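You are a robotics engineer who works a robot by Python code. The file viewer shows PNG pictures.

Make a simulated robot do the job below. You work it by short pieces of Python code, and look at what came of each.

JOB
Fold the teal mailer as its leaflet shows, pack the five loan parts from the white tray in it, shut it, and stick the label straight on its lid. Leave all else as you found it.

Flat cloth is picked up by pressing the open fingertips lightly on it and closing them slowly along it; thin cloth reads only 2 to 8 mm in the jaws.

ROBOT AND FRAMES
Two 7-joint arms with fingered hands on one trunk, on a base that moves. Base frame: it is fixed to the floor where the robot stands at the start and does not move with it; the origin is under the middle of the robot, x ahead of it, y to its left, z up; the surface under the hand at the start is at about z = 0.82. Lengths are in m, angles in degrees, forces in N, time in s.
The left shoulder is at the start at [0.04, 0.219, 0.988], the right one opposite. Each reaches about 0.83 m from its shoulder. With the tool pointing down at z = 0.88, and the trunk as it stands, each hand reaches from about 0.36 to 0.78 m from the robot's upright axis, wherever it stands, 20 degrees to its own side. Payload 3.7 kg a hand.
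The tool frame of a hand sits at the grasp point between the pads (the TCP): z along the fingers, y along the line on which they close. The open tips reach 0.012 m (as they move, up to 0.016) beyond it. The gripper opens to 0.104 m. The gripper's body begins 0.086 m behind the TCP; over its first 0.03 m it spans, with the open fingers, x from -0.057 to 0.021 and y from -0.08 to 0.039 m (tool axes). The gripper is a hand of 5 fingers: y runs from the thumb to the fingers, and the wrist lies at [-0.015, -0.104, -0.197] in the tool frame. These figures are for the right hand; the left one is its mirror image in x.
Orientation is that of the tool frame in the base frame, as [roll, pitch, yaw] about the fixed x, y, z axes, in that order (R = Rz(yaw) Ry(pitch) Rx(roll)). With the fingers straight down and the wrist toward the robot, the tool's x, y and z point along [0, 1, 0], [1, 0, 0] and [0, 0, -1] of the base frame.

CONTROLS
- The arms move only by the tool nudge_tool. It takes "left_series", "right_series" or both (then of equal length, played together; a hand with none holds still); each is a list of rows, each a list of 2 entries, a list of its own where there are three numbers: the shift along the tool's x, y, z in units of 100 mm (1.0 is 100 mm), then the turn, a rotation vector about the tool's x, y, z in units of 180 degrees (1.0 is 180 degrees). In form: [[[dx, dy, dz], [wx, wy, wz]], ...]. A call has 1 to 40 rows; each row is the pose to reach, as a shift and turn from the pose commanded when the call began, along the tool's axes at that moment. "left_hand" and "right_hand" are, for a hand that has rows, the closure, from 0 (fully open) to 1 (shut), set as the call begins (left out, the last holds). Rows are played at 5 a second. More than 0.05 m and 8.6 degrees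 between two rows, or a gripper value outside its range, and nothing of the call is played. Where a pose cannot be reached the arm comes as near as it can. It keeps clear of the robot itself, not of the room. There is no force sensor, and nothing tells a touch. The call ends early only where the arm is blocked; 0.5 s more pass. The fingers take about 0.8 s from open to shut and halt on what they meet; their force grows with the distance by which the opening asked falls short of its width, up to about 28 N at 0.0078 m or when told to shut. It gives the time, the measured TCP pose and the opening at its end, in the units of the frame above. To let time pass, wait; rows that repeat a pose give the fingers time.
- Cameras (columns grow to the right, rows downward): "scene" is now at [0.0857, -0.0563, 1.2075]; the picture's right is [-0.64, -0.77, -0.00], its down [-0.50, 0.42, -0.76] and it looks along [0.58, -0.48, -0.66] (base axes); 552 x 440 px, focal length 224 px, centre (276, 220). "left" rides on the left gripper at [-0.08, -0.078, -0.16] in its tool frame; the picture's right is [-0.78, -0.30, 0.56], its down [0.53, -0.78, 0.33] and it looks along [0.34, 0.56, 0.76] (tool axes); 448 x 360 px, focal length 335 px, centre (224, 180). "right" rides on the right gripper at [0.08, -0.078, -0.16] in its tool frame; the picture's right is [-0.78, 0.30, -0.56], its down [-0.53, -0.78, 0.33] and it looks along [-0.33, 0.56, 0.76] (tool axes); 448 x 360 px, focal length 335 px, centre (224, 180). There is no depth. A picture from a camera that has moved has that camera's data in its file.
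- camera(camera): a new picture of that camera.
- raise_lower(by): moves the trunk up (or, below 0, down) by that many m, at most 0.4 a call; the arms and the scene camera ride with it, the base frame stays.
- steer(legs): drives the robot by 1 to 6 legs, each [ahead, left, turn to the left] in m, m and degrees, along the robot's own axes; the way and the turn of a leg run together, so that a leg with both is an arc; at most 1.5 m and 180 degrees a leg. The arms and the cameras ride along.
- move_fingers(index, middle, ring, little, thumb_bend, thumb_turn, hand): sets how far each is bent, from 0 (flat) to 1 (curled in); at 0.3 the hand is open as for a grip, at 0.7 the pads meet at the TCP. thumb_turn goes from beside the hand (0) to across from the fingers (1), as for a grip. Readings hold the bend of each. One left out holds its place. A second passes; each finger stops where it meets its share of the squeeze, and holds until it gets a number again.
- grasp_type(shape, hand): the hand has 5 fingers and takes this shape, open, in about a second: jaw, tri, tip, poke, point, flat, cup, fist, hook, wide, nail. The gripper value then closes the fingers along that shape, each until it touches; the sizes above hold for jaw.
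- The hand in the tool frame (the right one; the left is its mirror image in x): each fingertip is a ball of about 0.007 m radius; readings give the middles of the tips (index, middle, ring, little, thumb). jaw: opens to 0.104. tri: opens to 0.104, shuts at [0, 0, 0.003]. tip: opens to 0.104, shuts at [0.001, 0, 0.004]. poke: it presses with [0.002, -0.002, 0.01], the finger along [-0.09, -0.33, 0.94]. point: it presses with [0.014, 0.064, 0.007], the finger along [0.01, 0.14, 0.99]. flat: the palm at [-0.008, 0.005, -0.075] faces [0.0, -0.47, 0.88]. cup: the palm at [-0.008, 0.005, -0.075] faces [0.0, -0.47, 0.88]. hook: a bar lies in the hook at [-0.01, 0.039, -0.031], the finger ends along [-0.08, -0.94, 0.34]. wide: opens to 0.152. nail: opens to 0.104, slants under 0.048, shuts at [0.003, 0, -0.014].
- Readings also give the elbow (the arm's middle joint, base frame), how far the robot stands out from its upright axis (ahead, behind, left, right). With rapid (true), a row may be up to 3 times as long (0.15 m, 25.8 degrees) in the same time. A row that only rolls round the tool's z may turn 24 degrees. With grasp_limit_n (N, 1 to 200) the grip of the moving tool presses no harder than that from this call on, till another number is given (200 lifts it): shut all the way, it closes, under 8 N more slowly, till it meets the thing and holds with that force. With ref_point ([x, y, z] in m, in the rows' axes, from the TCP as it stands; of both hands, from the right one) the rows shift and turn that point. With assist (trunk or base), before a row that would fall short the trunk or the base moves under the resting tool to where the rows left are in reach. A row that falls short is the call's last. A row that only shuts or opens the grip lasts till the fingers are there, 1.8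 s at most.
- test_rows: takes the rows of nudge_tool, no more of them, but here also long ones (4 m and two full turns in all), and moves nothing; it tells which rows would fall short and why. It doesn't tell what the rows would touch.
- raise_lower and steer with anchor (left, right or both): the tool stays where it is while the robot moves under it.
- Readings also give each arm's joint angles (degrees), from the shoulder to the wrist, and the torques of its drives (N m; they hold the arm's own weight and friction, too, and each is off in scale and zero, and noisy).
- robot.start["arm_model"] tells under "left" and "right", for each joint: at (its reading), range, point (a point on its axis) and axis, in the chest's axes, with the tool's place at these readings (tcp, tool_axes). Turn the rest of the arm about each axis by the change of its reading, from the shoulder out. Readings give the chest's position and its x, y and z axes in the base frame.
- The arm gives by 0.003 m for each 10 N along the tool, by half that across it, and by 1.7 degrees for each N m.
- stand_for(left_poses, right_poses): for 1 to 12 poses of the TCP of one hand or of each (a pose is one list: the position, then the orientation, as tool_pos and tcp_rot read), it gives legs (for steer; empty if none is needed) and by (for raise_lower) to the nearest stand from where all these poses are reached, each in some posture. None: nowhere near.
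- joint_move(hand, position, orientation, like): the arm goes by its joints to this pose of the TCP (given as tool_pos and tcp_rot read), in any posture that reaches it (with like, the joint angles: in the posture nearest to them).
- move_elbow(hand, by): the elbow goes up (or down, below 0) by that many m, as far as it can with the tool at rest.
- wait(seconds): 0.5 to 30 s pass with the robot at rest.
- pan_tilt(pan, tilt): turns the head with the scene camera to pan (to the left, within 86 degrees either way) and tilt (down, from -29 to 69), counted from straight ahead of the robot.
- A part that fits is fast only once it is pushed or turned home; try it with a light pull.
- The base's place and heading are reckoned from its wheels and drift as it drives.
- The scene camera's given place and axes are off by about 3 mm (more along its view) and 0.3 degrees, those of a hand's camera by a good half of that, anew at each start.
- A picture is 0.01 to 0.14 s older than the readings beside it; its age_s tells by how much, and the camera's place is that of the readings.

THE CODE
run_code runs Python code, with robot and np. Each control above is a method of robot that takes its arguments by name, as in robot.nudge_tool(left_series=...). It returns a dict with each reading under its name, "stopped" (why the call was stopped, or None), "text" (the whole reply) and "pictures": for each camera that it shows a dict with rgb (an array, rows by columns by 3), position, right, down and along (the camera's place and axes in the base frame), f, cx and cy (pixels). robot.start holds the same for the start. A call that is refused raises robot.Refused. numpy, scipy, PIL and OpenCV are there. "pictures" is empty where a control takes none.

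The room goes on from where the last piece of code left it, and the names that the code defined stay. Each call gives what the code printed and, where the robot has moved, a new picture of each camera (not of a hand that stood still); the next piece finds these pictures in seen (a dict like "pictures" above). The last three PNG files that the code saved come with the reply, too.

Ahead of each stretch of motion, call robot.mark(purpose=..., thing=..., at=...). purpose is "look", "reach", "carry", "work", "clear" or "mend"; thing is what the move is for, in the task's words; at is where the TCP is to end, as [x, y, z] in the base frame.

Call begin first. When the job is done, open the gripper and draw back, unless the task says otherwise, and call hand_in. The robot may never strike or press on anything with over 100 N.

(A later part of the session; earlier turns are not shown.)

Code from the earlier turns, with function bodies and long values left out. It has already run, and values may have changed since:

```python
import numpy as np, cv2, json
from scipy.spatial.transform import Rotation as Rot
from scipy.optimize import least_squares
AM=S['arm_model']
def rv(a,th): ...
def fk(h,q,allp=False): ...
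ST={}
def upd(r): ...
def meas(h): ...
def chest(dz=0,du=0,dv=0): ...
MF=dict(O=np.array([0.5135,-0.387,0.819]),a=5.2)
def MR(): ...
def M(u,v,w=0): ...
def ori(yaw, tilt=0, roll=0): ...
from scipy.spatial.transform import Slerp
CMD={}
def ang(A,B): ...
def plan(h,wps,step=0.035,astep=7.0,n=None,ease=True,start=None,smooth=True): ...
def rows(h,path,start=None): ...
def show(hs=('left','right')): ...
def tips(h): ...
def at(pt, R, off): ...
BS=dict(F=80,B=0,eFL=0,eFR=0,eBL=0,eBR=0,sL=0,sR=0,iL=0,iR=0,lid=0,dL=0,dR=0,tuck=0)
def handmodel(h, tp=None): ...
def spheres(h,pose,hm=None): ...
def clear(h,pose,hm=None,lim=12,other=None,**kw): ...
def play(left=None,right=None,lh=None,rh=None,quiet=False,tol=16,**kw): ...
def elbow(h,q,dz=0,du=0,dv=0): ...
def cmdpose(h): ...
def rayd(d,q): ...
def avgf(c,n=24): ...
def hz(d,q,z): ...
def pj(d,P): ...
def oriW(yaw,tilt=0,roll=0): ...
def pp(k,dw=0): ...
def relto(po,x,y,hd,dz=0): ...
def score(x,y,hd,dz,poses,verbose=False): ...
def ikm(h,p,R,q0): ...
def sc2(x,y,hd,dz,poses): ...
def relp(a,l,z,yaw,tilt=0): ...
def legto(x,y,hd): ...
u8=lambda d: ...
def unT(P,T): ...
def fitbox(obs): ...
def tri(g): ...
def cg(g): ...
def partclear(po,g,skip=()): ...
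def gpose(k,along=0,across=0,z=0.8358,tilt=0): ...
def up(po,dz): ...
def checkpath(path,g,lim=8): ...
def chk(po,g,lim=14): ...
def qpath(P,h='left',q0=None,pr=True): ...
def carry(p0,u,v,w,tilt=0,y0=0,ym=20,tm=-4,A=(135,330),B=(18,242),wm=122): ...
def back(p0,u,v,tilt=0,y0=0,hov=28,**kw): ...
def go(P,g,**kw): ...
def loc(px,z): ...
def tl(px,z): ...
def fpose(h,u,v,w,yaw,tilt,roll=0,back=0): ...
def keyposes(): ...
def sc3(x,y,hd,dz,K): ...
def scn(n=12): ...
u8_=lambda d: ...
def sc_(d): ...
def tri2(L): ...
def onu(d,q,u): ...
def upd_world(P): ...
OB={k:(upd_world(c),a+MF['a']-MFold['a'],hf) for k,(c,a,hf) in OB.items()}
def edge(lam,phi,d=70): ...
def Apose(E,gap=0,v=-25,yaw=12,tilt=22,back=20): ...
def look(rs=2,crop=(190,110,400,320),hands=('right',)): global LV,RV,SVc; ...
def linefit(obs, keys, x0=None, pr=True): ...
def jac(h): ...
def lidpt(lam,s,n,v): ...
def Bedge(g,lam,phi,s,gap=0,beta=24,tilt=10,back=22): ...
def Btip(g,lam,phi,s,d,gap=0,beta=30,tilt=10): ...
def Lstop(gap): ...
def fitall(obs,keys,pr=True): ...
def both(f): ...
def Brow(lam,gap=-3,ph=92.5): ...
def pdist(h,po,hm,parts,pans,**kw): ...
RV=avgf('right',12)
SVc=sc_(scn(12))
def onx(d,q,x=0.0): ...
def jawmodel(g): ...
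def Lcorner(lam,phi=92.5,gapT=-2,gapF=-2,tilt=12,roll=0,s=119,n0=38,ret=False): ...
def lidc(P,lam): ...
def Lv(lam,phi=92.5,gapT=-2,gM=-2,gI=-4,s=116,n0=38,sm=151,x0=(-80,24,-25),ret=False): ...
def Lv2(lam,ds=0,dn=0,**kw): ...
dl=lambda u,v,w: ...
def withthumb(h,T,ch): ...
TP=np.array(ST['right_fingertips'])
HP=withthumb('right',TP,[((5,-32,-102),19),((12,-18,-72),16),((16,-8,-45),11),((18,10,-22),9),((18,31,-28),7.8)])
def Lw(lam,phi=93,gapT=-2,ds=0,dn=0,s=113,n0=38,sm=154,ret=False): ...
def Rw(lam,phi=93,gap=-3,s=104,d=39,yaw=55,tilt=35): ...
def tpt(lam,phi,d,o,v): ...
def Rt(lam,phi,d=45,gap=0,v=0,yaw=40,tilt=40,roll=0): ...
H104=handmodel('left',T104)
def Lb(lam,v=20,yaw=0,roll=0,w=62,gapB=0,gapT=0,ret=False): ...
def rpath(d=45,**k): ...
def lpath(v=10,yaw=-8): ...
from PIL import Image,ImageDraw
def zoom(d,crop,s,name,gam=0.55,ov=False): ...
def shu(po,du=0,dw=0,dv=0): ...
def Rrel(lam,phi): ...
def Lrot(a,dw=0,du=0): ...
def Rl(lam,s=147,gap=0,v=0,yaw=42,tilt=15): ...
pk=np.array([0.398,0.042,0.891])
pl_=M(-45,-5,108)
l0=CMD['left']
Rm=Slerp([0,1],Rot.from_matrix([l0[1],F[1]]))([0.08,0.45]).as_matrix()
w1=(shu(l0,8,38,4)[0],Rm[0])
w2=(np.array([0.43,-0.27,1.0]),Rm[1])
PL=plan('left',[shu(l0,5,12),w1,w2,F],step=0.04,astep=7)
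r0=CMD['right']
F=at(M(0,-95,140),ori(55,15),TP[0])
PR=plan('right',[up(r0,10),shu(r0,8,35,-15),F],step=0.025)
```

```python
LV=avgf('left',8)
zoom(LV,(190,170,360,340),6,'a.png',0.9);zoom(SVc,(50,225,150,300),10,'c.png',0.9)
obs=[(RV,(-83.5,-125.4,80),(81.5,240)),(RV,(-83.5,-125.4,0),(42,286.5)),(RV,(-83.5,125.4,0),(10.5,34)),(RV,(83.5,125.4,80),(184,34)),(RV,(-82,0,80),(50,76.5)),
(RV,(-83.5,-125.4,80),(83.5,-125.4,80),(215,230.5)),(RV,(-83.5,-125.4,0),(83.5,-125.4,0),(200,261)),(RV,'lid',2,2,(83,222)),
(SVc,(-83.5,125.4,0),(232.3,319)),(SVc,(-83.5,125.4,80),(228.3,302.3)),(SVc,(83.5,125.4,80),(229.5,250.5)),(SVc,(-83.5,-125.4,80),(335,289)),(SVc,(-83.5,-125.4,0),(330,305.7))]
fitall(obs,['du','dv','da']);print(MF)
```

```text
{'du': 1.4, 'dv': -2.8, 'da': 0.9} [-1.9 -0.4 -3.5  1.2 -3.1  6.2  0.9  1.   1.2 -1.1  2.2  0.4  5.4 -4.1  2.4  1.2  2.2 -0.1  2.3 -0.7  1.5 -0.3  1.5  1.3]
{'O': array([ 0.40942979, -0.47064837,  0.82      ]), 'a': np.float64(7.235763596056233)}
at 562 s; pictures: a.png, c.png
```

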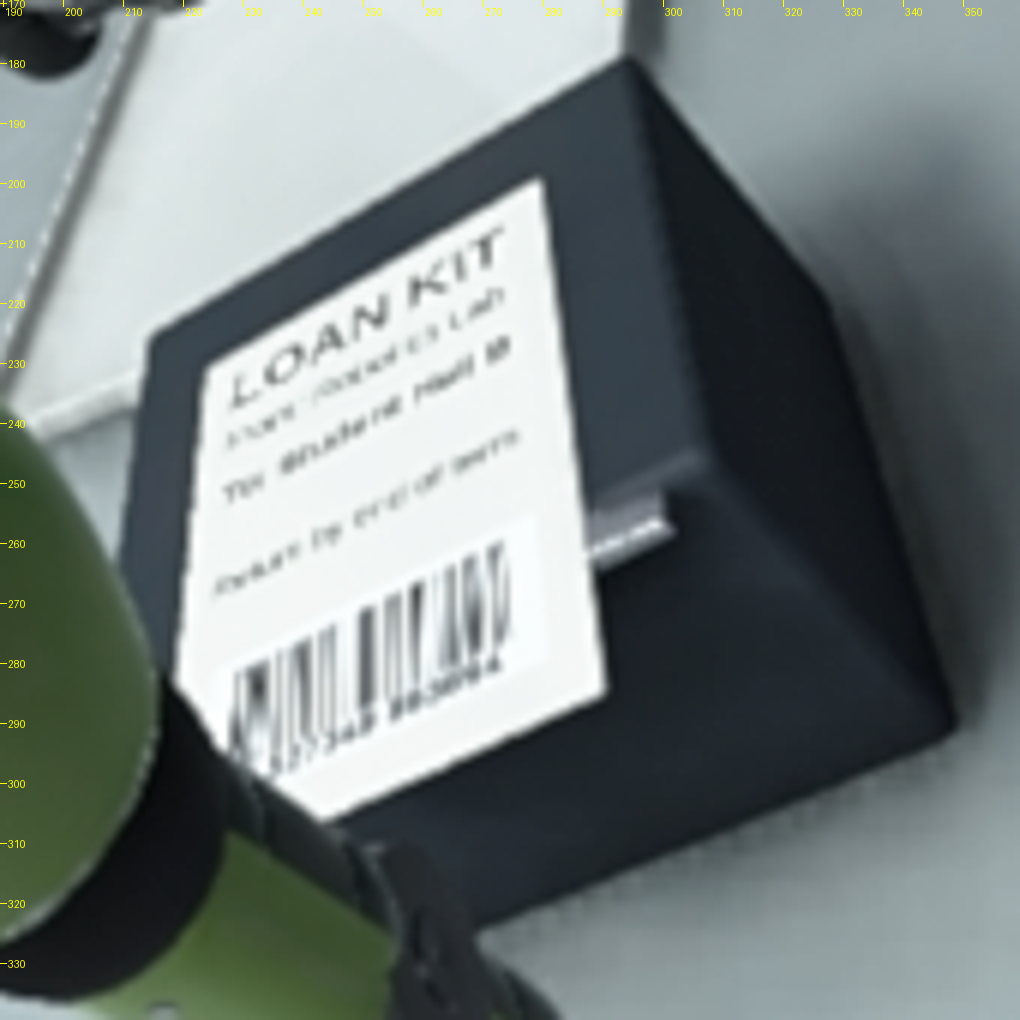

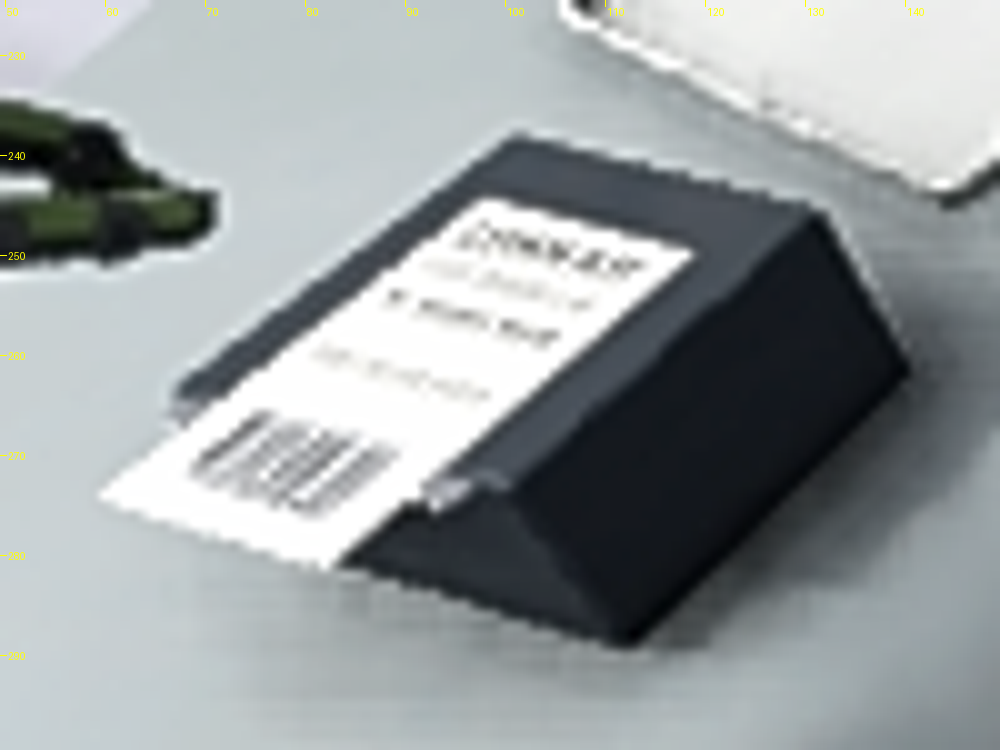

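```python
def labfit(usescene=True):
    def geo(X):
        x,y,a,H,Ld,Wd,u0,u1,Wl,vl,dz=X[:11];Rz=rv([0,0,1],a)
        return lambda u,v,z:np.array([x,y,0.82])+Rz@np.array([u,v,z])/1000
    def f(X):
        x,y,a,H,Ld,Wd,u0,u1,Wl,vl,dz,ox,oy=X;G=geo(X);o=[]
        zl=H+dz
        L_=[((u1,vl+Wl/2,zl),(223.6,230.7)),((u1,vl-Wl/2,zl),(279.5,198.8)),((u0,vl-Wl/2,zl),(290.7,285)),((Ld,Wd/2,H),(214.3,225.7)),((Ld,-Wd/2,H),(295,177.7)),((0,-Wd/2,H),(307,245.5)),((0,-Wd/2,0),(350,291.5)),((Ld,-Wd/2,0),(327.3,219))]
        for p,q in L_: o+=list(pj(LV,G(*p))-q)
        for p1,p2,q in[((u0,30,zl),(u0,-30,zl),(242,306.3)),((u0,vl+Wl/2,zl),(u1,vl+Wl/2,zl),(218.3,283)),((0,50,0),(0,-50,0),(269,324.5))]:
            A,B=pj(LV,G(*p1)),pj(LV,G(*p2));t=(B-A)/np.linalg.norm(B-A);o.append(t[0]*(q[1]-A[1])-t[1]*(q[0]-A[0]))
        S_=[((u1,vl+Wl/2,zl),(97.5,244)),((u1,vl-Wl/2,zl),(119,249.5)),((u0,vl-Wl/2,zl),(82.3,281.6)),((u0,vl+Wl/2,zl),(58.8,274)),((Ld,Wd/2,H),(101,237.5)),((Ld,-Wd/2,H),(132,245.5)),((0,-Wd/2,H),(101,272.5)),((0,Wd/2,H),(66.5,263.5)),((0,-Wd/2,0),(112.5,289.5)),((Ld,-Wd/2,0),(140.5,261.3))]
        for p,q in S_: o+=list(pj(SVc,G(*p))-q+[ox,oy])
        o+=[ox*0.3,oy*0.3,(dz-1)*1.0]
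        return np.array(o)
    s=least_squares(f,[0.42,0.04,-17,70,110,110,-35,85,70,0,1,0,0],x_scale=[.001,.001]+[1]*11)
    print(dict(zip('x y a H Ld Wd u0 u1 Wl vl dz ox oy'.split(),s.x.round(4))));print(s.fun.round(1));return s.x,geo(s.x)
XL,G=labfit()
print('bar',G(0,0,0),hz(LV,(301.5,258),0.82+XL[3]/1000) if True else '')
pb=hz(LV,(301.5,258),0.82+(XL[3]-1)/1000);print(rv([0,0,1],-XL[2])@(pb-G(0,0,0))*1000)
```

```text
{'x': np.float64(0.4251), 'y': np.float64(0.0492), 'a': np.float64(-17.1962), 'H': np.float64(72.9793), 'Ld': np.float64(108.0484), 'Wd': np.float64(118.4239), 'u0': np.float64(-33.8711), 'u1': np.float64(83.1971), 'Wl': np.float64(79.0041), 'vl': np.float64(1.0865), 'dz': np.float64(1.2423), 'ox': np.float64(-1.8557), 'oy': np.float64(0.8472)}
[ 0.2  0.5  0.5  0.3 -0.3 -0.3  0.1 -0.4 -0.5  0.5  1.  -0.7 -0.8  0.3  0.1  0.2 -0.1 -0.   0.   0.7 -0.1  0.5 -0.3 -0.5 -0.4 -0.5  0.1 -0.3  0.1  0.1 -0.4 -0.6  0.5 -0.4 -0.2  0.4  0.2  0.7  0.4 -0.6  0.3  0.2]
bar [0.42512176 0.04918777 0.82      ] [0.3994206  0.00353497 0.89297927]
[ -9.98057555 -50.74174118  71.9792693 ]
at 562 s; pictures: none, as the robot has not moved
```

```python
LA=XL[2];zl=XL[3]+XL[10]-0.3
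OB['disp']=(G(54,0,36.5),LA,np.array([0.054,0.0592,0.0365]));OB['label']=(G(-22,1,zl),LA,np.array([0.012,0.039,0.0005]));OB['bar']=(G(-5,0,70),LA,np.array([0.005,0.051,0.003]))
def Lg(u=-23,dz=0,tilt=72,off=0): return at(G(u,1,zl+dz),oriW(LA+off,tilt),np.array([0,0,0.0035]))
def Lp(h=33,u=-47.5,v=-5,tilt=72,off=0): return at(M(u,v,81+h),ori(off,tilt),np.array([0,0,0.0035]))
H30=handmodel('left',tri(30));H0=handmodel('left',tri(0))
te=[hz(SVc,q,0.82) for q in[(20,327),(200,333),(400,341)]];print(np.round(te,3))
for t in(65,72,78):
    print(t,clear('left',Lg(tilt=t),H30,lim=15),'|',clear('left',Lp(tilt=t),H0,lim=15,other=spheres('right',meas('right'),HP)))
wp=[Lg(-75,8),Lg(),Lg(-60,30),(np.array([0.37,-0.22,0.98]),oriW(-5,72)),Lp(60),Lp()]
r=robot.test_rows(left_series=rows('left',wp));print(r['text'])
P=plan('left',wp);Q=qpath(P,'left',pr=False)
for q,po in list(zip(Q,P))[::3]: print(po[0].round(3),q.round(0),np.round(elbow('left',q[:7]),2))
```

```text
[[ 0.303  0.163  0.82 ]
 [ 0.281 -0.278  0.82 ]
 [ 0.255 -0.747  0.82 ]]
65 wrist-table 14, idx-label 13, mid-label 12, th-label 12, idx-bar 14, mid-bar 14 | th-F 11, th-lid 10, th-tuck 10
72 wrist-table -13, idx-label 14, mid-label 13, th-label 13 | th-F 7, th-lid 6, th-tuck 6
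78 wrist-table -36, cam-table -1, idx-label 14, mid-label 14, th-label 14 | th-F 4, th-lid 2, th-tuck 2, wrist-table 4
left hand would fall short: row 4, 5, 6 (row 4: joint 2, 3, 5 at its end (1 is at the shoulder); short by 0.185 m and 8.0 degrees; another posture of the arm reaches the last pose; with assist the robot looks for a place from which the rows are in reach)
left fingertips at the last pose, as now bent (base frame): [[0.381, -0.488, 0.989], [0.38, -0.47, 0.992], [0.302, -0.464, 0.947], [0.295, -0.453, 0.948], [0.343, -0.485, 0.88]]
[0.335 0.035 0.971] [ 110.  121. -111.  109.  126.  -27.  -50.    0.] [-0.14  0.05  1.08]
[0.338 0.064 0.935] [ 142.  134. -130.   96.  137.  -39.  -79.    0.] [-0.13  0.01  0.96]
[0.347 0.073 0.908] [ 161.  145. -134.   79.  145.  -57.  -98.    0.] [-0.08 -0.04  0.89]
[0.387 0.062 0.905] [ 167.  142. -144.   74.  154.  -55. -108.    0.] [-0.05 -0.03  0.9 ]
[0.366 0.04  0.946] [ 158.  145. -138.   91.  153.  -44. -103.    0.] [-0.1  -0.04  0.9 ]
[ 0.368 -0.068  0.969] [ 148.  146. -146.  117.  163.  -18. -115.    8.] [-0.14 -0.05  0.91]
[ 0.37  -0.193  0.979] [ 145.  146. -146.  138.   73.  -12.  -25.   58.] [-0.15 -0.04  0.92]
[ 0.368 -0.302  0.979] [ 147.  146. -146.  143.   77.  -21.  -26.  119.] [-0.14 -0.05  0.91]
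[ 0.363 -0.416  0.975] [ 149.  146. -146.  143.   93.  -28.  -40.  197.] [-0.13 -0.05  0.91]
[ 0.36  -0.478  0.966] [ 149.  146. -146.  143.   99.  -31.  -44.  248.] [-0.13 -0.05  0.91]
at 562 s; pictures: scene
```

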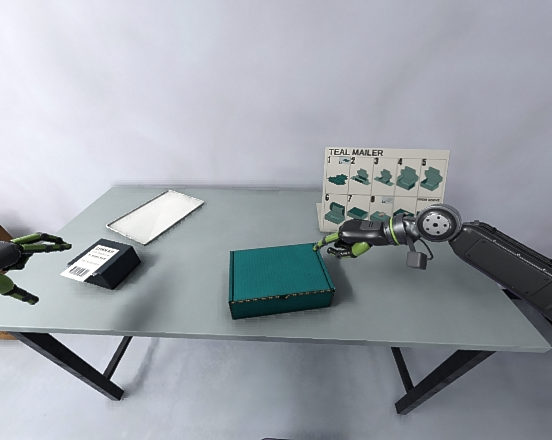

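```python
TL=70
def carry(tilt=TL): return [Lg(-60,30,tilt),(np.array([0.40,-0.22,0.99]),oriW(-5,tilt)),Lp(62,tilt=tilt),Lp(tilt=tilt)]
back=plan('left',carry()[::-1][1:]+[Lg(tilt=TL),Lg(-75,8,TL)],start=Lp(tilt=TL))
c_,A_=chest(0,0,0)
def fkw(h,q): a,B=fk(h,q);return (c_+A_@a,A_@B)
for seed in([5,2,-56,116,-81,-68,64],[5,2,-56,116,99,68,-116],[30,40,-80,120,70,80,-60]):
    q,e,m,j=ikm('left',*Lp(tilt=TL),seed);print('place',q.round(0),'m%.0f j%d'%(m,j),np.round(elbow('left',q),2))
    for i,po in enumerate(back):
        q,e,m,j=ikm('left',po[0],po[1],q)
        if i%4==0 or i==len(back)-1: print('  ',po[0].round(2),q.round(0),'e%.0f m%.0f j%d'%(e,m,j),np.round(elbow('left',q),2))
```

```text
place [ 15.   8. -67. 110. -87. -78.  75.] m31 j2 [ 0.06 -0.22  0.83]
   [ 0.36 -0.48  0.96] [ 17.   7. -67. 114. -84. -79.  69.] e0 m30 j4 [ 0.07 -0.23  0.84]
   [ 0.37 -0.41  0.98] [ 13.  20. -57. 127. -75. -68.  69.] e0 m17 j4 [ 0.06 -0.15  0.84]
   [ 0.4  -0.25  0.99] [ -0.  54. -31. 135. -63. -53.  95.] e0 m9 j4 [0.01 0.01 0.94]
   [ 0.39 -0.1   0.98] [ 31.  95. -77. 121. -81. -64. 154.] e0 m18 j7 [-0.01  0.08  1.14]
   [0.37 0.04 0.95] [ 22.  98. -78. 102. -90. -73. 172.] e41 m0 j7 [-0.01  0.08  1.16]
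   [0.4  0.06 0.9 ] [  89.   87. -147.   90.  -90.  -73.  172.] e55 m0 j7 [0.02 0.07 1.12]
   [0.35 0.07 0.9 ] [-18.  95. -48.  94. -90. -83. 172.] e59 m0 j7 [0.01 0.08 1.14]
place [  13.    7.  -65.  110.   92.   76. -106.] m30 j2 [ 0.05 -0.22  0.83]
   [ 0.36 -0.48  0.96] [  17.    7.  -67.  114.   96.   79. -111.] e0 m30 j4 [ 0.07 -0.23  0.84]
   [ 0.37 -0.41  0.98] [  13.   20.  -57.  127.  105.   68. -111.] e0 m17 j4 [ 0.06 -0.15  0.84]
   [ 0.4  -0.25  0.99] [ -1.  54. -31. 135. 117.  52. -85.] e0 m9 j4 [0.   0.01 0.94]
   [ 0.39 -0.1   0.98] [ 15.  95. -61. 121. 100.  65. -25.] e0 m23 j4 [0.   0.08 1.15]
   [0.37 0.04 0.95] [ 39.  97. -92.  91.  77.  72.  12.] e0 m43 j6 [-0.02  0.08  1.15]
   [0.4  0.06 0.9 ] [  1.  83. -49.  73.  67.  71.  21.] e0 m44 j6 [0.01 0.07 1.08]
   [0.35 0.07 0.9 ] [ 14.  90. -76.  77.  75.  82.  19.] e0 m33 j6 [0.   0.08 1.12]
place [  15.    8.  -67.  110.   93.   78. -105.] m31 j2 [ 0.06 -0.22  0.83]
   [ 0.36 -0.48  0.96] [  17.    7.  -67.  114.   96.   79. -111.] e0 m30 j4 [ 0.07 -0.23  0.84]
   [ 0.37 -0.41  0.98] [  13.   20.  -57.  127.  105.   68. -111.] e0 m17 j4 [ 0.06 -0.15  0.84]
   [ 0.4  -0.25  0.99] [ -1.  54. -31. 135. 117.  52. -85.] e0 m9 j4 [0.   0.01 0.94]
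   [ 0.39 -0.1   0.98] [ 15.  95. -61. 121. 100.  65. -25.] e0 m23 j4 [0.   0.08 1.15]
   [0.37 0.04 0.95] [ 39.  97. -92.  91.  77.  72.  12.] e0 m43 j6 [-0.02  0.08  1.15]
   [0.4  0.06 0.9 ] [  1.  83. -49.  73.  67.  71.  21.] e0 m44 j6 [0.01 0.07 1.08]
   [0.35 0.07 0.9 ] [ 14.  90. -76.  77.  75.  82.  19.] e0 m33 j6 [0.   0.08 1.12]
at 562 s; pictures: none, as the robot has not moved
```

```python
ta=np.degrees(np.arctan2(-(0.303-0.255),0.163+0.747))
OB['tabletop']=(np.array([0.281,-0.278,0.80])+rv([0,0,1],ta)@np.array([0.35,0,0]),ta,np.array([0.35,0.8,0.02]))
def ikq(h,po,q0,j,val):
    pl=A_.T@(po[0]-c_);Rl_=A_.T@po[1];rg=np.array(AM[h]['range'])
    def f(q):
        a,B=fk(h,q);return np.r_[(a-pl)*1000,Rot.from_matrix(B@Rl_.T).as_rotvec()*200,(q[j]-val)*0.05]
    s=least_squares(f,q0,bounds=(rg[:,0],rg[:,1]));return s.x,np.linalg.norm(f(s.x)[:6])
qL=np.array(ST['left_joint angles']);pre=Lg(-80,8,TL)
cl=lambda h,po,hm,**k:', '.join(x for x in clear(h,po,hm,**k).split(', ') if '-table ' not in x)
for v_ in(85,75,65,55):
    q,e=ikq('left',pre,[-10,v_,-30,75,70,70,19],1,v_);q2,e2=ikq('left',Lg(tilt=TL),q,1,v_)
    print(v_,q.round(0),round(e,1),np.round(elbow('left',q),2),'| grasp',q2.round(0))
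    print('    ',[tuple((fkw('left',qL+(q-qL)*t)[0]*1000).round(0).astype(int).tolist()) for t in np.linspace(0,1,7)])
    print('    ',[cl('left',fkw('left',qL+(q-qL)*t),H104 if t<.6 else H30,lim=25) for t in np.linspace(0,1,7)])
print(cl('left',Lg(tilt=TL),H30,lim=30))
```

```text
85 [ 28.  90. -90.  77.  75.  83.  19.] 0.0 [0.   0.08 1.12] | grasp [ 36.  84. -90.  73.  73.  75.  20.]
     [(335, 23, 984), (366, 85, 971), (389, 128, 964), (403, 147, 958), (404, 140, 947), (387, 113, 928), (346, 75, 903)]
     ['', '', '', '', '', 'th-label 24', '']
75 [ 28.  90. -90.  77.  75.  83.  19.] 0.0 [0.   0.08 1.12] | grasp [-23.  75. -12.  73.  53.  63.  27.]
     [(335, 23, 984), (366, 85, 971), (389, 128, 964), (403, 147, 958), (404, 140, 947), (387, 113, 928), (346, 75, 903)]
     ['', '', '', '', '', 'th-label 24', '']
65 [ 28.  90. -90.  77.  75.  83.  19.] 0.0 [0.   0.08 1.12] | grasp [-26.  65.   4.  73.  34.  55.  36.]
     [(335, 23, 984), (366, 85, 971), (389, 128, 964), (403, 147, 958), (404, 140, 947), (387, 113, 928), (346, 75, 903)]
     ['', '', '', '', '', 'th-label 24', '']
55 [ 28.  90. -90.  77.  75.  83.  19.] 0.0 [0.   0.08 1.12] | grasp [-22.  55.  16.  73.  12.  51.  48.]
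     [(335, 23, 984), (366, 85, 971), (389, 128, 964), (403, 147, 958), (404, 140, 947), (387, 113, 928), (346, 75, 903)]
     ['', '', '', '', '', 'th-label 24', '']
idx-disp 20, mid-disp 19, th-disp 24, idx-label 14, mid-label 13, ring-label 23, th-label 13, idx-bar 16, mid-bar 15, th-bar 19
at 562 s; pictures: none, as the robot has not moved
```

```python
def jl(q0,q1,n=11): return [fkw('left',q0+(q1-q0)*t) for t in np.linspace(0,1,n)]
for tg,nm in((Lg(-105,45,60),'A'),(Lg(-85,12,68),'B')):
  seen_=[]
  for seed in([-23,75,-12,73,53,63,27],[-22,55,16,73,12,51,48],[0,40,40,65,126,-74,-89],[-20,45,30,75,-10,50,60],[-20,45,30,75,160,-50,-120],[40,88,-95,80,75,80,19]):
    q,e=ikq('left',tg,seed,1,seed[1])
    if e>1: continue
    J=jl(qL,q);Ls=sum(np.linalg.norm(J[i+1][0]-J[i][0]) for i in range(10));An=sum(ang(J[i+1][1],J[i][1]) for i in range(10))
    P=plan('left',[Lg(-70,3,TL),Lg(tilt=TL)]+carry(),start=tg);Q=qpath(P,'left',q0=q,pr=False)
    rg=np.array(AM['left']['range']);mg=np.minimum(Q[:,:7]-rg[:,0],rg[:,1]-Q[:,:7])
    print(nm,q.round(0),'len %.0f ang %.0f zmin %.3f'%(Ls*1000,An,min(j[0][2] for j in J)),set(cl('left',j,H104,lim=20) for j in J),'end',Q[-1].round(0),'minmargin',mg.min(0).round(0),'maxstep',np.abs(np.diff(Q[:,:7],axis=0)).max().round(0))
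```

```text
A [ 31. 104. -90.  88.  70.  71.  24.] len 211 ang 62 zmin 0.941 {''} end [  37.   13.  -89.  110.  109.  102. -101.    0.] minmargin [97. 35. 55.  9. 44. 13. 66.] maxstep 13.0
A [-55.  55.  46.  88.   6.  45.  62.] len 539 ang 68 zmin 0.941 {'', 'th-label 12'} end [ -12.  -12.  -40.  110. -114.  -42.   82.    0.] minmargin [ 23.   1. 107.   9.  50.  62.  90.] maxstep 47.0
A [-30.  40.  52.  88. 141. -52. -87.] len 564 ang 97 zmin 0.941 {''} end [  -5.   -5.  -48.  110.   76.   53. -103.    0.] minmargin [42. 16. 98.  9. 21. 56. 53.] maxstep 12.0
A [-38.  45.  49.  88. -25.  47.  84.] len 649 ang 89 zmin 0.941 {''} end [  -9.   -9.  -43.  110. -110.  -47.   80.    0.] minmargin [ 37.  11. 103.   9.  54.  59.  92.] maxstep 12.0
A [-38.  45.  49.  88. 155. -47. -96.] len 536 ang 95 zmin 0.941 {''} end [  -9.   -9.  -43.  110.   70.   47. -100.    0.] minmargin [ 37.  11. 103.   9.   8.  59.  44.] maxstep 12.0
A [ 31. 104. -90.  88.  70.  71.  24.] len 211 ang 61 zmin 0.941 {''} end [  37.   13.  -89.  110.  109.  102. -101.    0.] minmargin [97. 35. 55.  9. 44. 13. 66.] maxstep 13.0
B [ 28.  93. -90.  79.  74.  81.  20.] len 248 ang 67 zmin 0.907 {''} end [  36.   13.  -88.  110.  108.  101. -101.    0.] minmargin [95. 35. 58.  9. 44. 14. 66.] maxstep 13.0
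B [-41.  55.  29.  79.  14.  53.  50.] len 535 ang 67 zmin 0.907 {'', 'th-disp 11, th-label -9, th-bar 1'} end [ -12.  -12.  -40.  110. -115.  -42.   82.    0.] minmargin [ 27.   1. 107.   9.  49.  61.  90.] maxstep 45.0
B [ -25.   40.   42.   79.  157.  -55. -106.] len 546 ang 102 zmin 0.907 {'', 'th-disp 6, th-label 9, th-bar -1'} end [  -9.   -9.  -43.  110.   70.   46. -100.    0.] minmargin [ 40.  11. 104.   9.   7.  59.  44.] maxstep 13.0
B [-30.  45.  37.  79. -10.  53.  66.] len 630 ang 83 zmin 0.907 {'', 'th-disp 17, th-label 16, th-bar 17'} end [ -12.  -12.  -40.  110. -114.  -42.   82.    0.] minmargin [ 36.   5. 107.   9.  50.  61.  90.] maxstep 29.0
B [ -28.   43.   39.   79.  164.  -53. -110.] len 529 ang 102 zmin 0.907 {'', 'th-disp 9, th-label 11, th-bar 3'} end [-12. -11. -41. 110.  67.  43. -99.   0.] minmargin [ 38.   8. 106.   9.   1.  61.  37.] maxstep 18.0
B [ 28.  93. -90.  79.  74.  81.  20.] len 248 ang 67 zmin 0.907 {''} end [  36.   13.  -88.  110.  108.  101. -101.    0.] minmargin [95. 35. 58.  9. 44. 14. 66.] maxstep 13.0
at 562 s; pictures: none, as the robot has not moved
```

```python
tg=Lg(-105,45,60)
robot.mark(purpose='reach',thing='label',at=[float(x) for x in Lg(tilt=TL)[0]])
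r=robot.joint_move(hand='left',position=[float(x) for x in tg[0]],orientation=[float(x) for x in Rot.from_matrix(tg[1]).as_euler('xyz',degrees=True)],like=[31,104,-90,88,70,71,24])
upd(r);print(r['stopped']);CMD['left']=cmdpose('left');show(['left']);print((CMD['left'][0]-tg[0])*1000,ang(CMD['left'][1],tg[1]),ST['left_elbow'])
wp=[Lg(-70,3,TL),Lg(tilt=TL)]+carry()
print(robot.test_rows(left_series=rows('left',wp))['text'])
```

```text
None
left M [-15.8 558.7 120.7] err [ 1.2 -0.7 -0.2] aerr 0.4 gap 0.1025 q [30.3, 104.1, -89.3, 88.2, 70.3, 71.6, 23.7] tq [1.8, 13.88, 5.44, -0.26, 0.48, 1.08, -0.18]
[-0.05415763  0.03000571  0.19461479] 0.24058355391423386 [-0.0355, 0.0666, 1.186]
every row is in reach
left fingertips at the last pose, as now bent (base frame): [[0.383, -0.488, 0.986], [0.382, -0.47, 0.988], [0.302, -0.464, 0.947], [0.295, -0.453, 0.948], [0.34, -0.484, 0.878]]
at 565 s; pictures: scene, left
```

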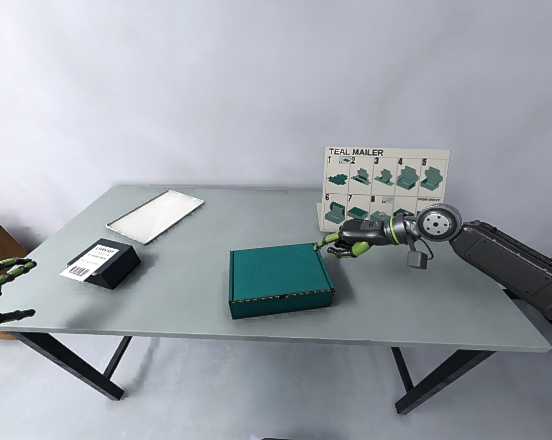

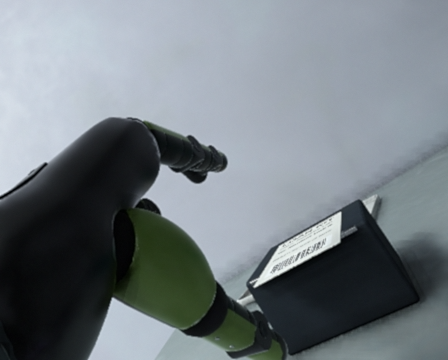

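```python
LV1=LV;LV=avgf('left',8);zoom(LV,(235,185,425,360),5,'a.png',0.7)
x,y,a,H,Ld,Wd,u0,u1,Wl,vl,dz=XL[:11]
for n,p in dict(FL=(u1,vl+Wl/2,H+dz),FR=(u1,vl-Wl/2,H+dz),NR=(u0,vl-Wl/2,H+dz),NL=(u0,vl+Wl/2,H+dz),dNRb=(0,-Wd/2,0),dFRt=(Ld,-Wd/2,H),dNLt=(0,Wd/2,H),bar=(-10,-50.7,72)).items(): print(n,pj(LV,G(*p)).round(1))
```

```text
FL [279.8 249. ]
FR [342.5 214.2]
NR [341.6 245.8]
NL [253.5 291.7]
dNRb [420.4 303.4]
dFRt [360.3 201.3]
dNLt [247.2 286.2]
bar [357.6 232.2]
at 565 s; pictures: a.png
```

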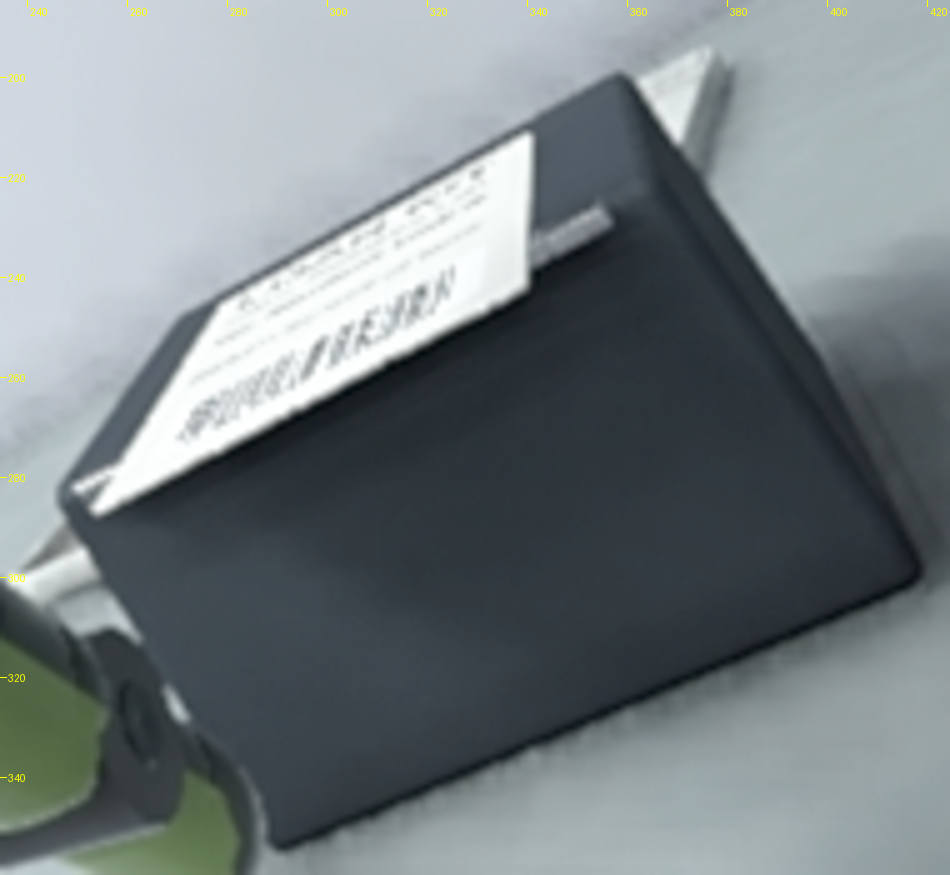

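```python
def tr(a,qa,b,qb):
    ra,rb=rayd(a,qa),rayd(b,qb);ra/=np.linalg.norm(ra);rb/=np.linalg.norm(rb)
    t=np.linalg.lstsq(np.c_[ra,-rb],b['position']-a['position'],rcond=None)[0];pa,pb=a['position']+t[0]*ra,b['position']+t[1]*rb
    return (pa+pb)/2,np.linalg.norm(pa-pb)*1000
gl=lambda p:(rv([0,0,1],-LA)@(p-G(0,0,0))*1000).round(1)
for n,qa,qb in[('FL',(223.6,230.7),(278.5,245)),('FR',(279.5,198.8),(341.2,210.8)),('NR',(290.7,285),(340.2,242.5)),('dNRb',(350,291.5),(419,299.5)),('dFRt',(295,177.7),(359.5,198.3)),('bar',(301.5,258),(357,229))]:
    p,e=tr(LV1,qa,LV,qb);print(n,gl(p),round(e,1))
print('NL',gl(hz(LV,(252.3,288.3),0.82+0.076)),gl(hz(LV,(340.2,242.5),0.82+0.076)))
```

```text
FL [76.1 36.6 79.6] 1.2
FR [ 77.1 -40.1  78.7] 0.5
NR [-37.1 -39.8  77.3] 0.9
dNRb [ -3.4 -60.7   4.4] 1.2
dFRt [102.  -61.1  76.9] 1.0
bar [-13.2 -52.   75. ] 0.2
NL [-29.5  42.   76. ] [-30.8 -38.4  76. ]
at 565 s; pictures: none, as the robot has not moved
```

```python
PL=plan('left',[Lg(-85,14,67),Lg(-58,2,TL)],step=0.02,astep=5)
play(left=PL,lh=cg(30))
LV2=LV;LV=avgf('left',8);zoom(LV,(150,120,448,360),3,'a.png',0.6)
print(np.round(np.array(ST['left_fingertips'])*1000,1))
for n,p in dict(NR=(-34,-39,76),NL=(-34,40,76),dNRb=(0,-Wd/2,0),bar=(-10,-50.7,74)).items(): print(n,pj(LV,G(*p)).round(1))
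p,R=meas('left');print([pj(LV,p+R@np.array(t)).round(1) for t in ST['left_fingertips']])
```

```text
left M [ 26.6 540.2  76.1] err [ 1.   0.2 -1. ] aerr 0.2 gap 0.0315 q [31.2, 87.9, -90.3, 74.7, 74.2, 80.0, 20.1] tq [2.94, 12.86, 5.44, 0.0, 0.42, 0.93, -0.18]
[[ -8.2  21.9   4.4]
 [  9.6  22.7   3.7]
 [ 24.7  -7.3 -55.5]
 [ 36.6  -7.4 -62. ]
 [ -0.3 -22.2   3. ]]
NR [302.8 208.8]
NL [203.7 267.1]
dNRb [407.2 297.1]
bar [327.2 201.2]
[array([235.9, 209.1]), array([212.6, 222.1]), array([130.6, 263.2]), array([101.8, 273.2]), array([248.7, 282.8])]
at 567 s; pictures: scene, left, a.png
```

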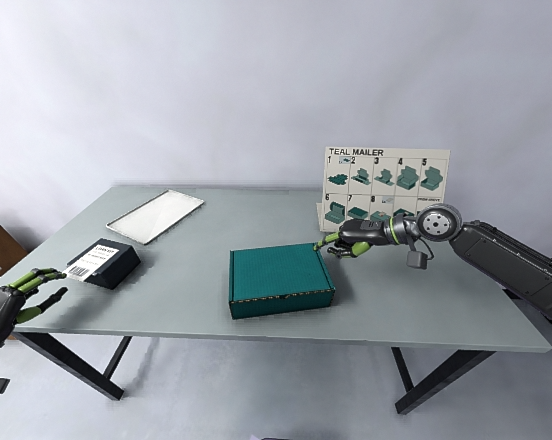

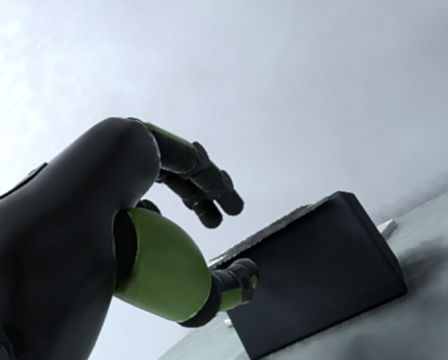

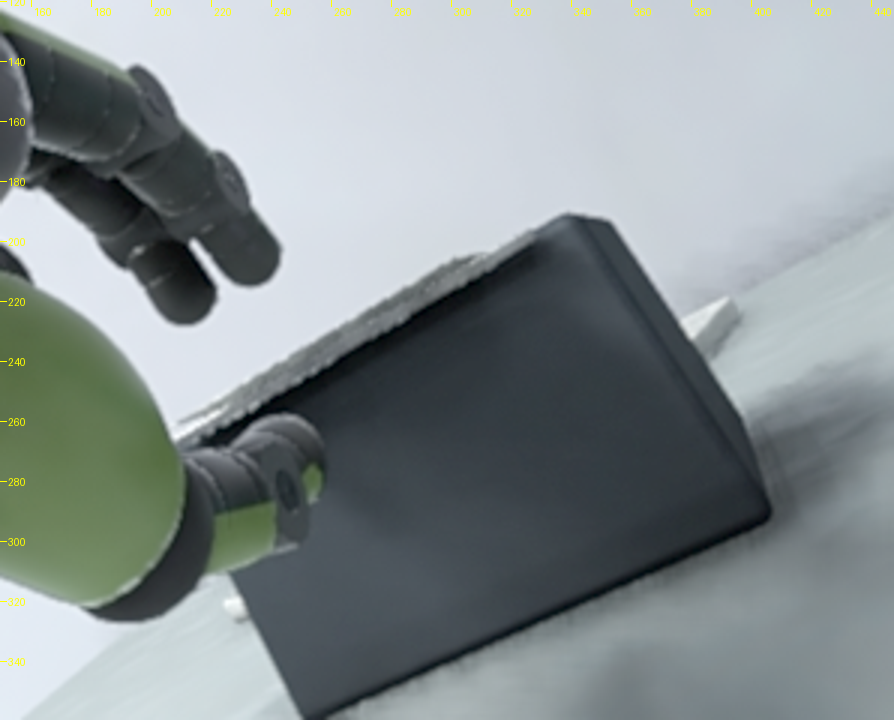

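```python
p,R=meas('left');print('cam in tool',(R.T@(LV['position']-p)*1000).round(1),(R.T@LV['right']).round(3),(R.T@LV['down']).round(3),(R.T@LV['along']).round(3))
def balls(d,h,crop,s,name,gam=0.5,extra=()):
    zoom(d,crop,s,name,gam);im=Image.open(name);D=ImageDraw.Draw(im);p,R=meas(h)
    for t in ST[h+'_fingertips']:
        X=p+R@np.array(t);q=(pj(d,X)-crop[:2]+.5)*s;r=0.007/((X-d['position'])@d['along'])*d['f']*s
        D.ellipse([q[0]-r,q[1]-r,q[0]+r,q[1]+r],outline='red')
    for poly in extra:
        Q=[tuple((pj(d,X)-crop[:2]+.5)*s) for X in poly];D.line(Q+Q[:1],fill='magenta')
    im.save(name)
balls(LV,'left',(170,160,340,320),6,'a.png',extra=[[G(-34,-39,74),G(-34,40,74),G(83,40,74),G(83,-39,74)]])
```

```text
cam in tool [ -80.5  -75.7 -161.7] [-0.776 -0.297  0.556] [ 0.535 -0.778  0.331] [0.334 0.554 0.762]
at 567 s; pictures: a.png
```

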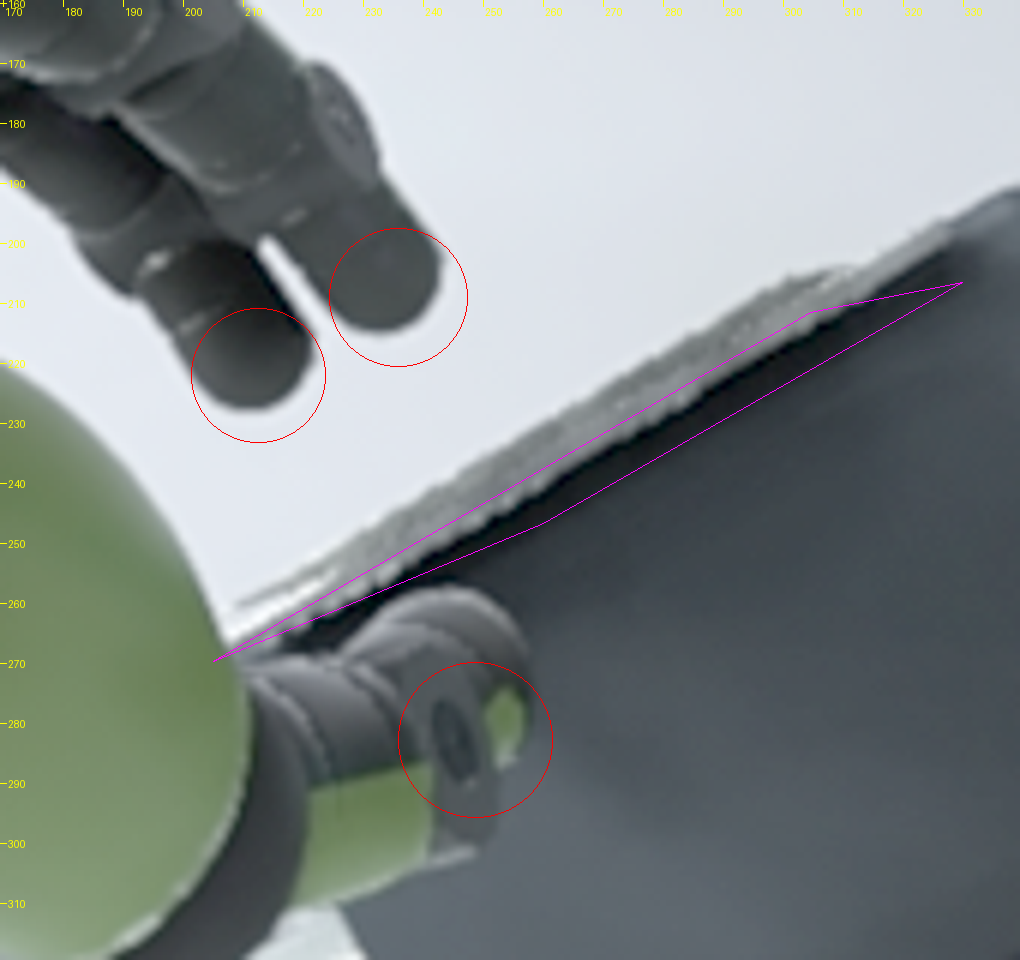

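```python
PL=plan('left',[Lg(-22,0,TL)],step=0.012)
play(left=PL,quiet=True)
play(left=[PL[-1]]*2,lh=1.0,grasp_limit_n=12)
LV=avgf('left',8);SVc=sc_(scn(8))
print(np.round(np.array(ST['left_fingertips'])*1000,1))
balls(LV,'left',(150,150,400,340),4,'a.png');zoom(SVc,(30,225,150,320),8,'c.png',0.9)
```

```text
left M [ 59.5 524.7  75.4] err [ 1.1 -0.4  0.3] aerr 0.3 gap 0.0008 q [33.8, 84.4, -87.5, 72.3, 72.8, 74.8, 20.5] tq [2.84, 11.72, 4.37, -0.15, 0.03, 0.55, -0.2]
[[-10.5   6.4   3.4]
 [  9.1   7.1   2.6]
 [ 25.2  -6.6 -58.7]
 [ 35.9  -8.7 -65.4]
 [  0.3  -4.8   1.5]]
at 570 s; pictures: scene, left, a.png, c.png
```

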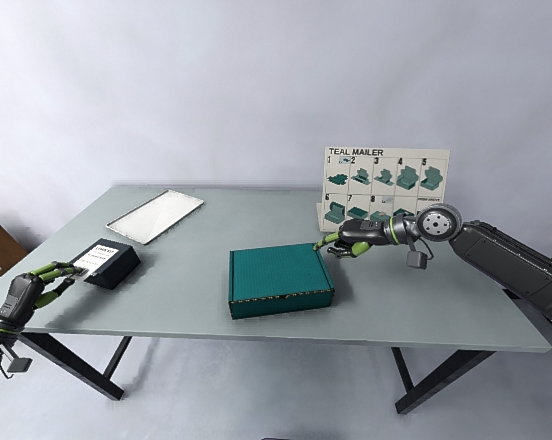

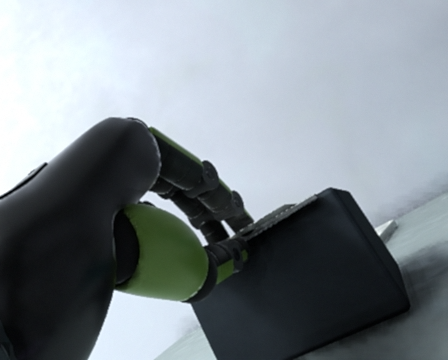

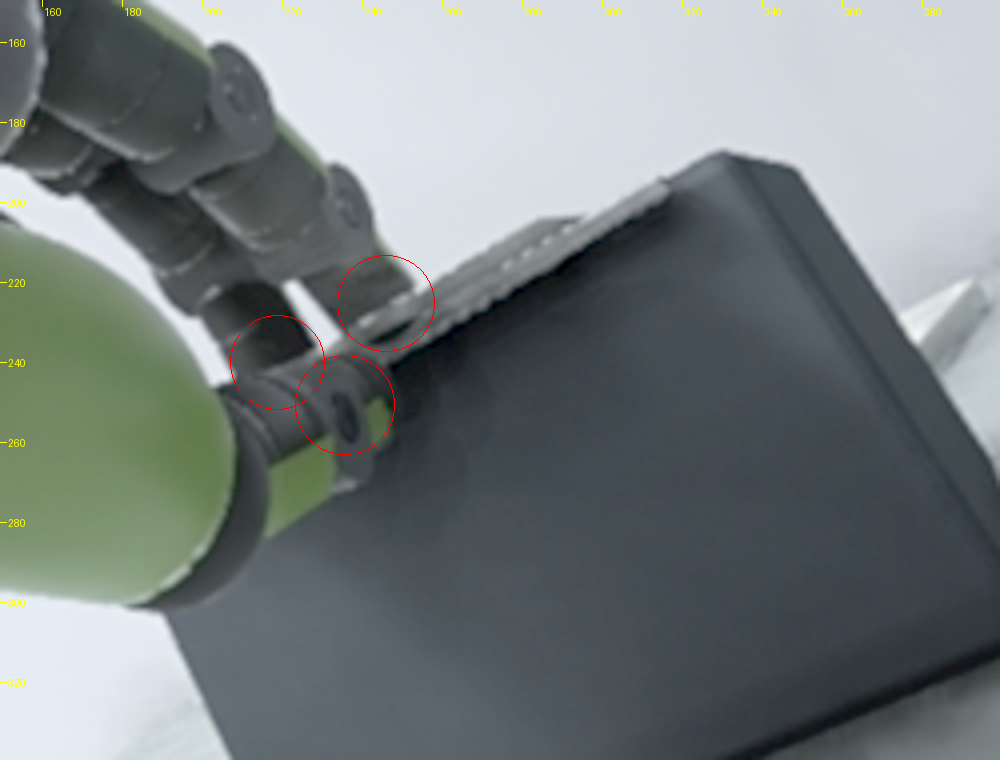

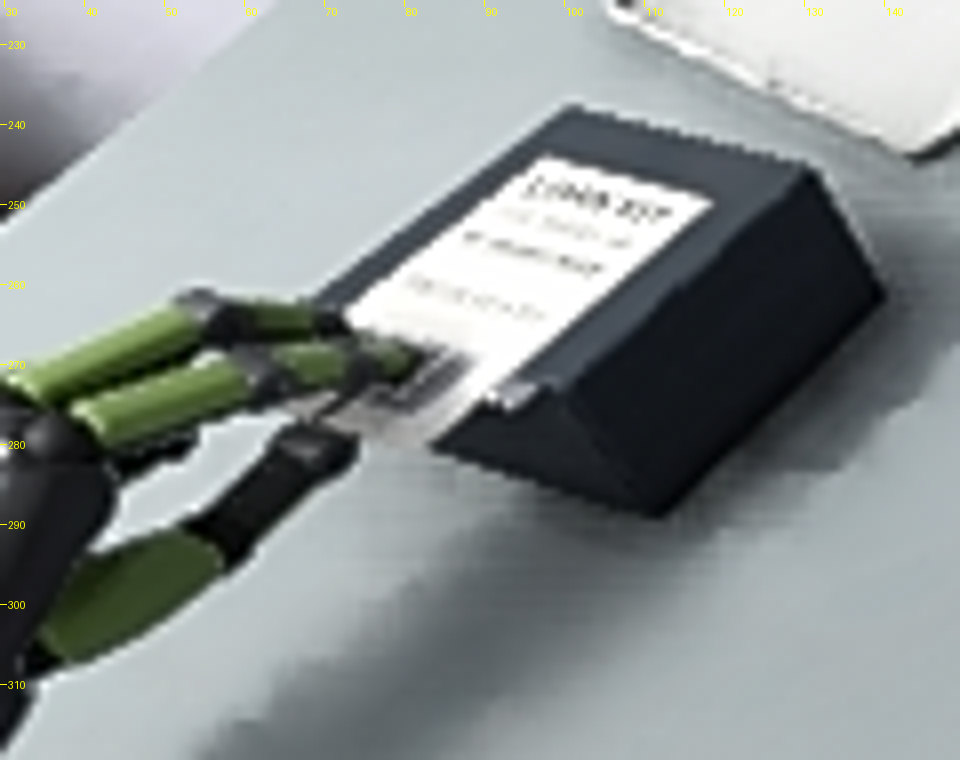

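```python
robot.mark(purpose='carry',thing='label',at=[float(x) for x in Lp(tilt=TL)[0]])
PL=plan('left',[Lg(-21,22,TL)],step=0.006)
play(left=PL)
LV=avgf('left',8);SVc=sc_(scn(8))
print(np.round(np.array(ST['left_fingertips'])*1000,1))
zoom(LV,(150,150,448,360),3,'a.png',0.6);zoom(SVc,(30,215,150,320),8,'c.png',0.9)
```

```text
left M [ 60.3 525.1  97.5] err [1.  0.5 0.4] aerr 0.4 gap 0.0004 q [34.8, 87.6, -86.2, 76.2, 72.3, 72.3, 20.6] tq [4.14, 13.05, 6.12, 0.25, 0.33, 0.97, -0.12]
[[ -7.9   6.2   4.1]
 [  8.8   5.8   3.3]
 [ 25.4  -5.3 -65.6]
 [ 36.6  -5.1 -71.4]
 [  0.3  -4.8   1.5]]
at 571 s; pictures: scene, left, a.png, c.png
```

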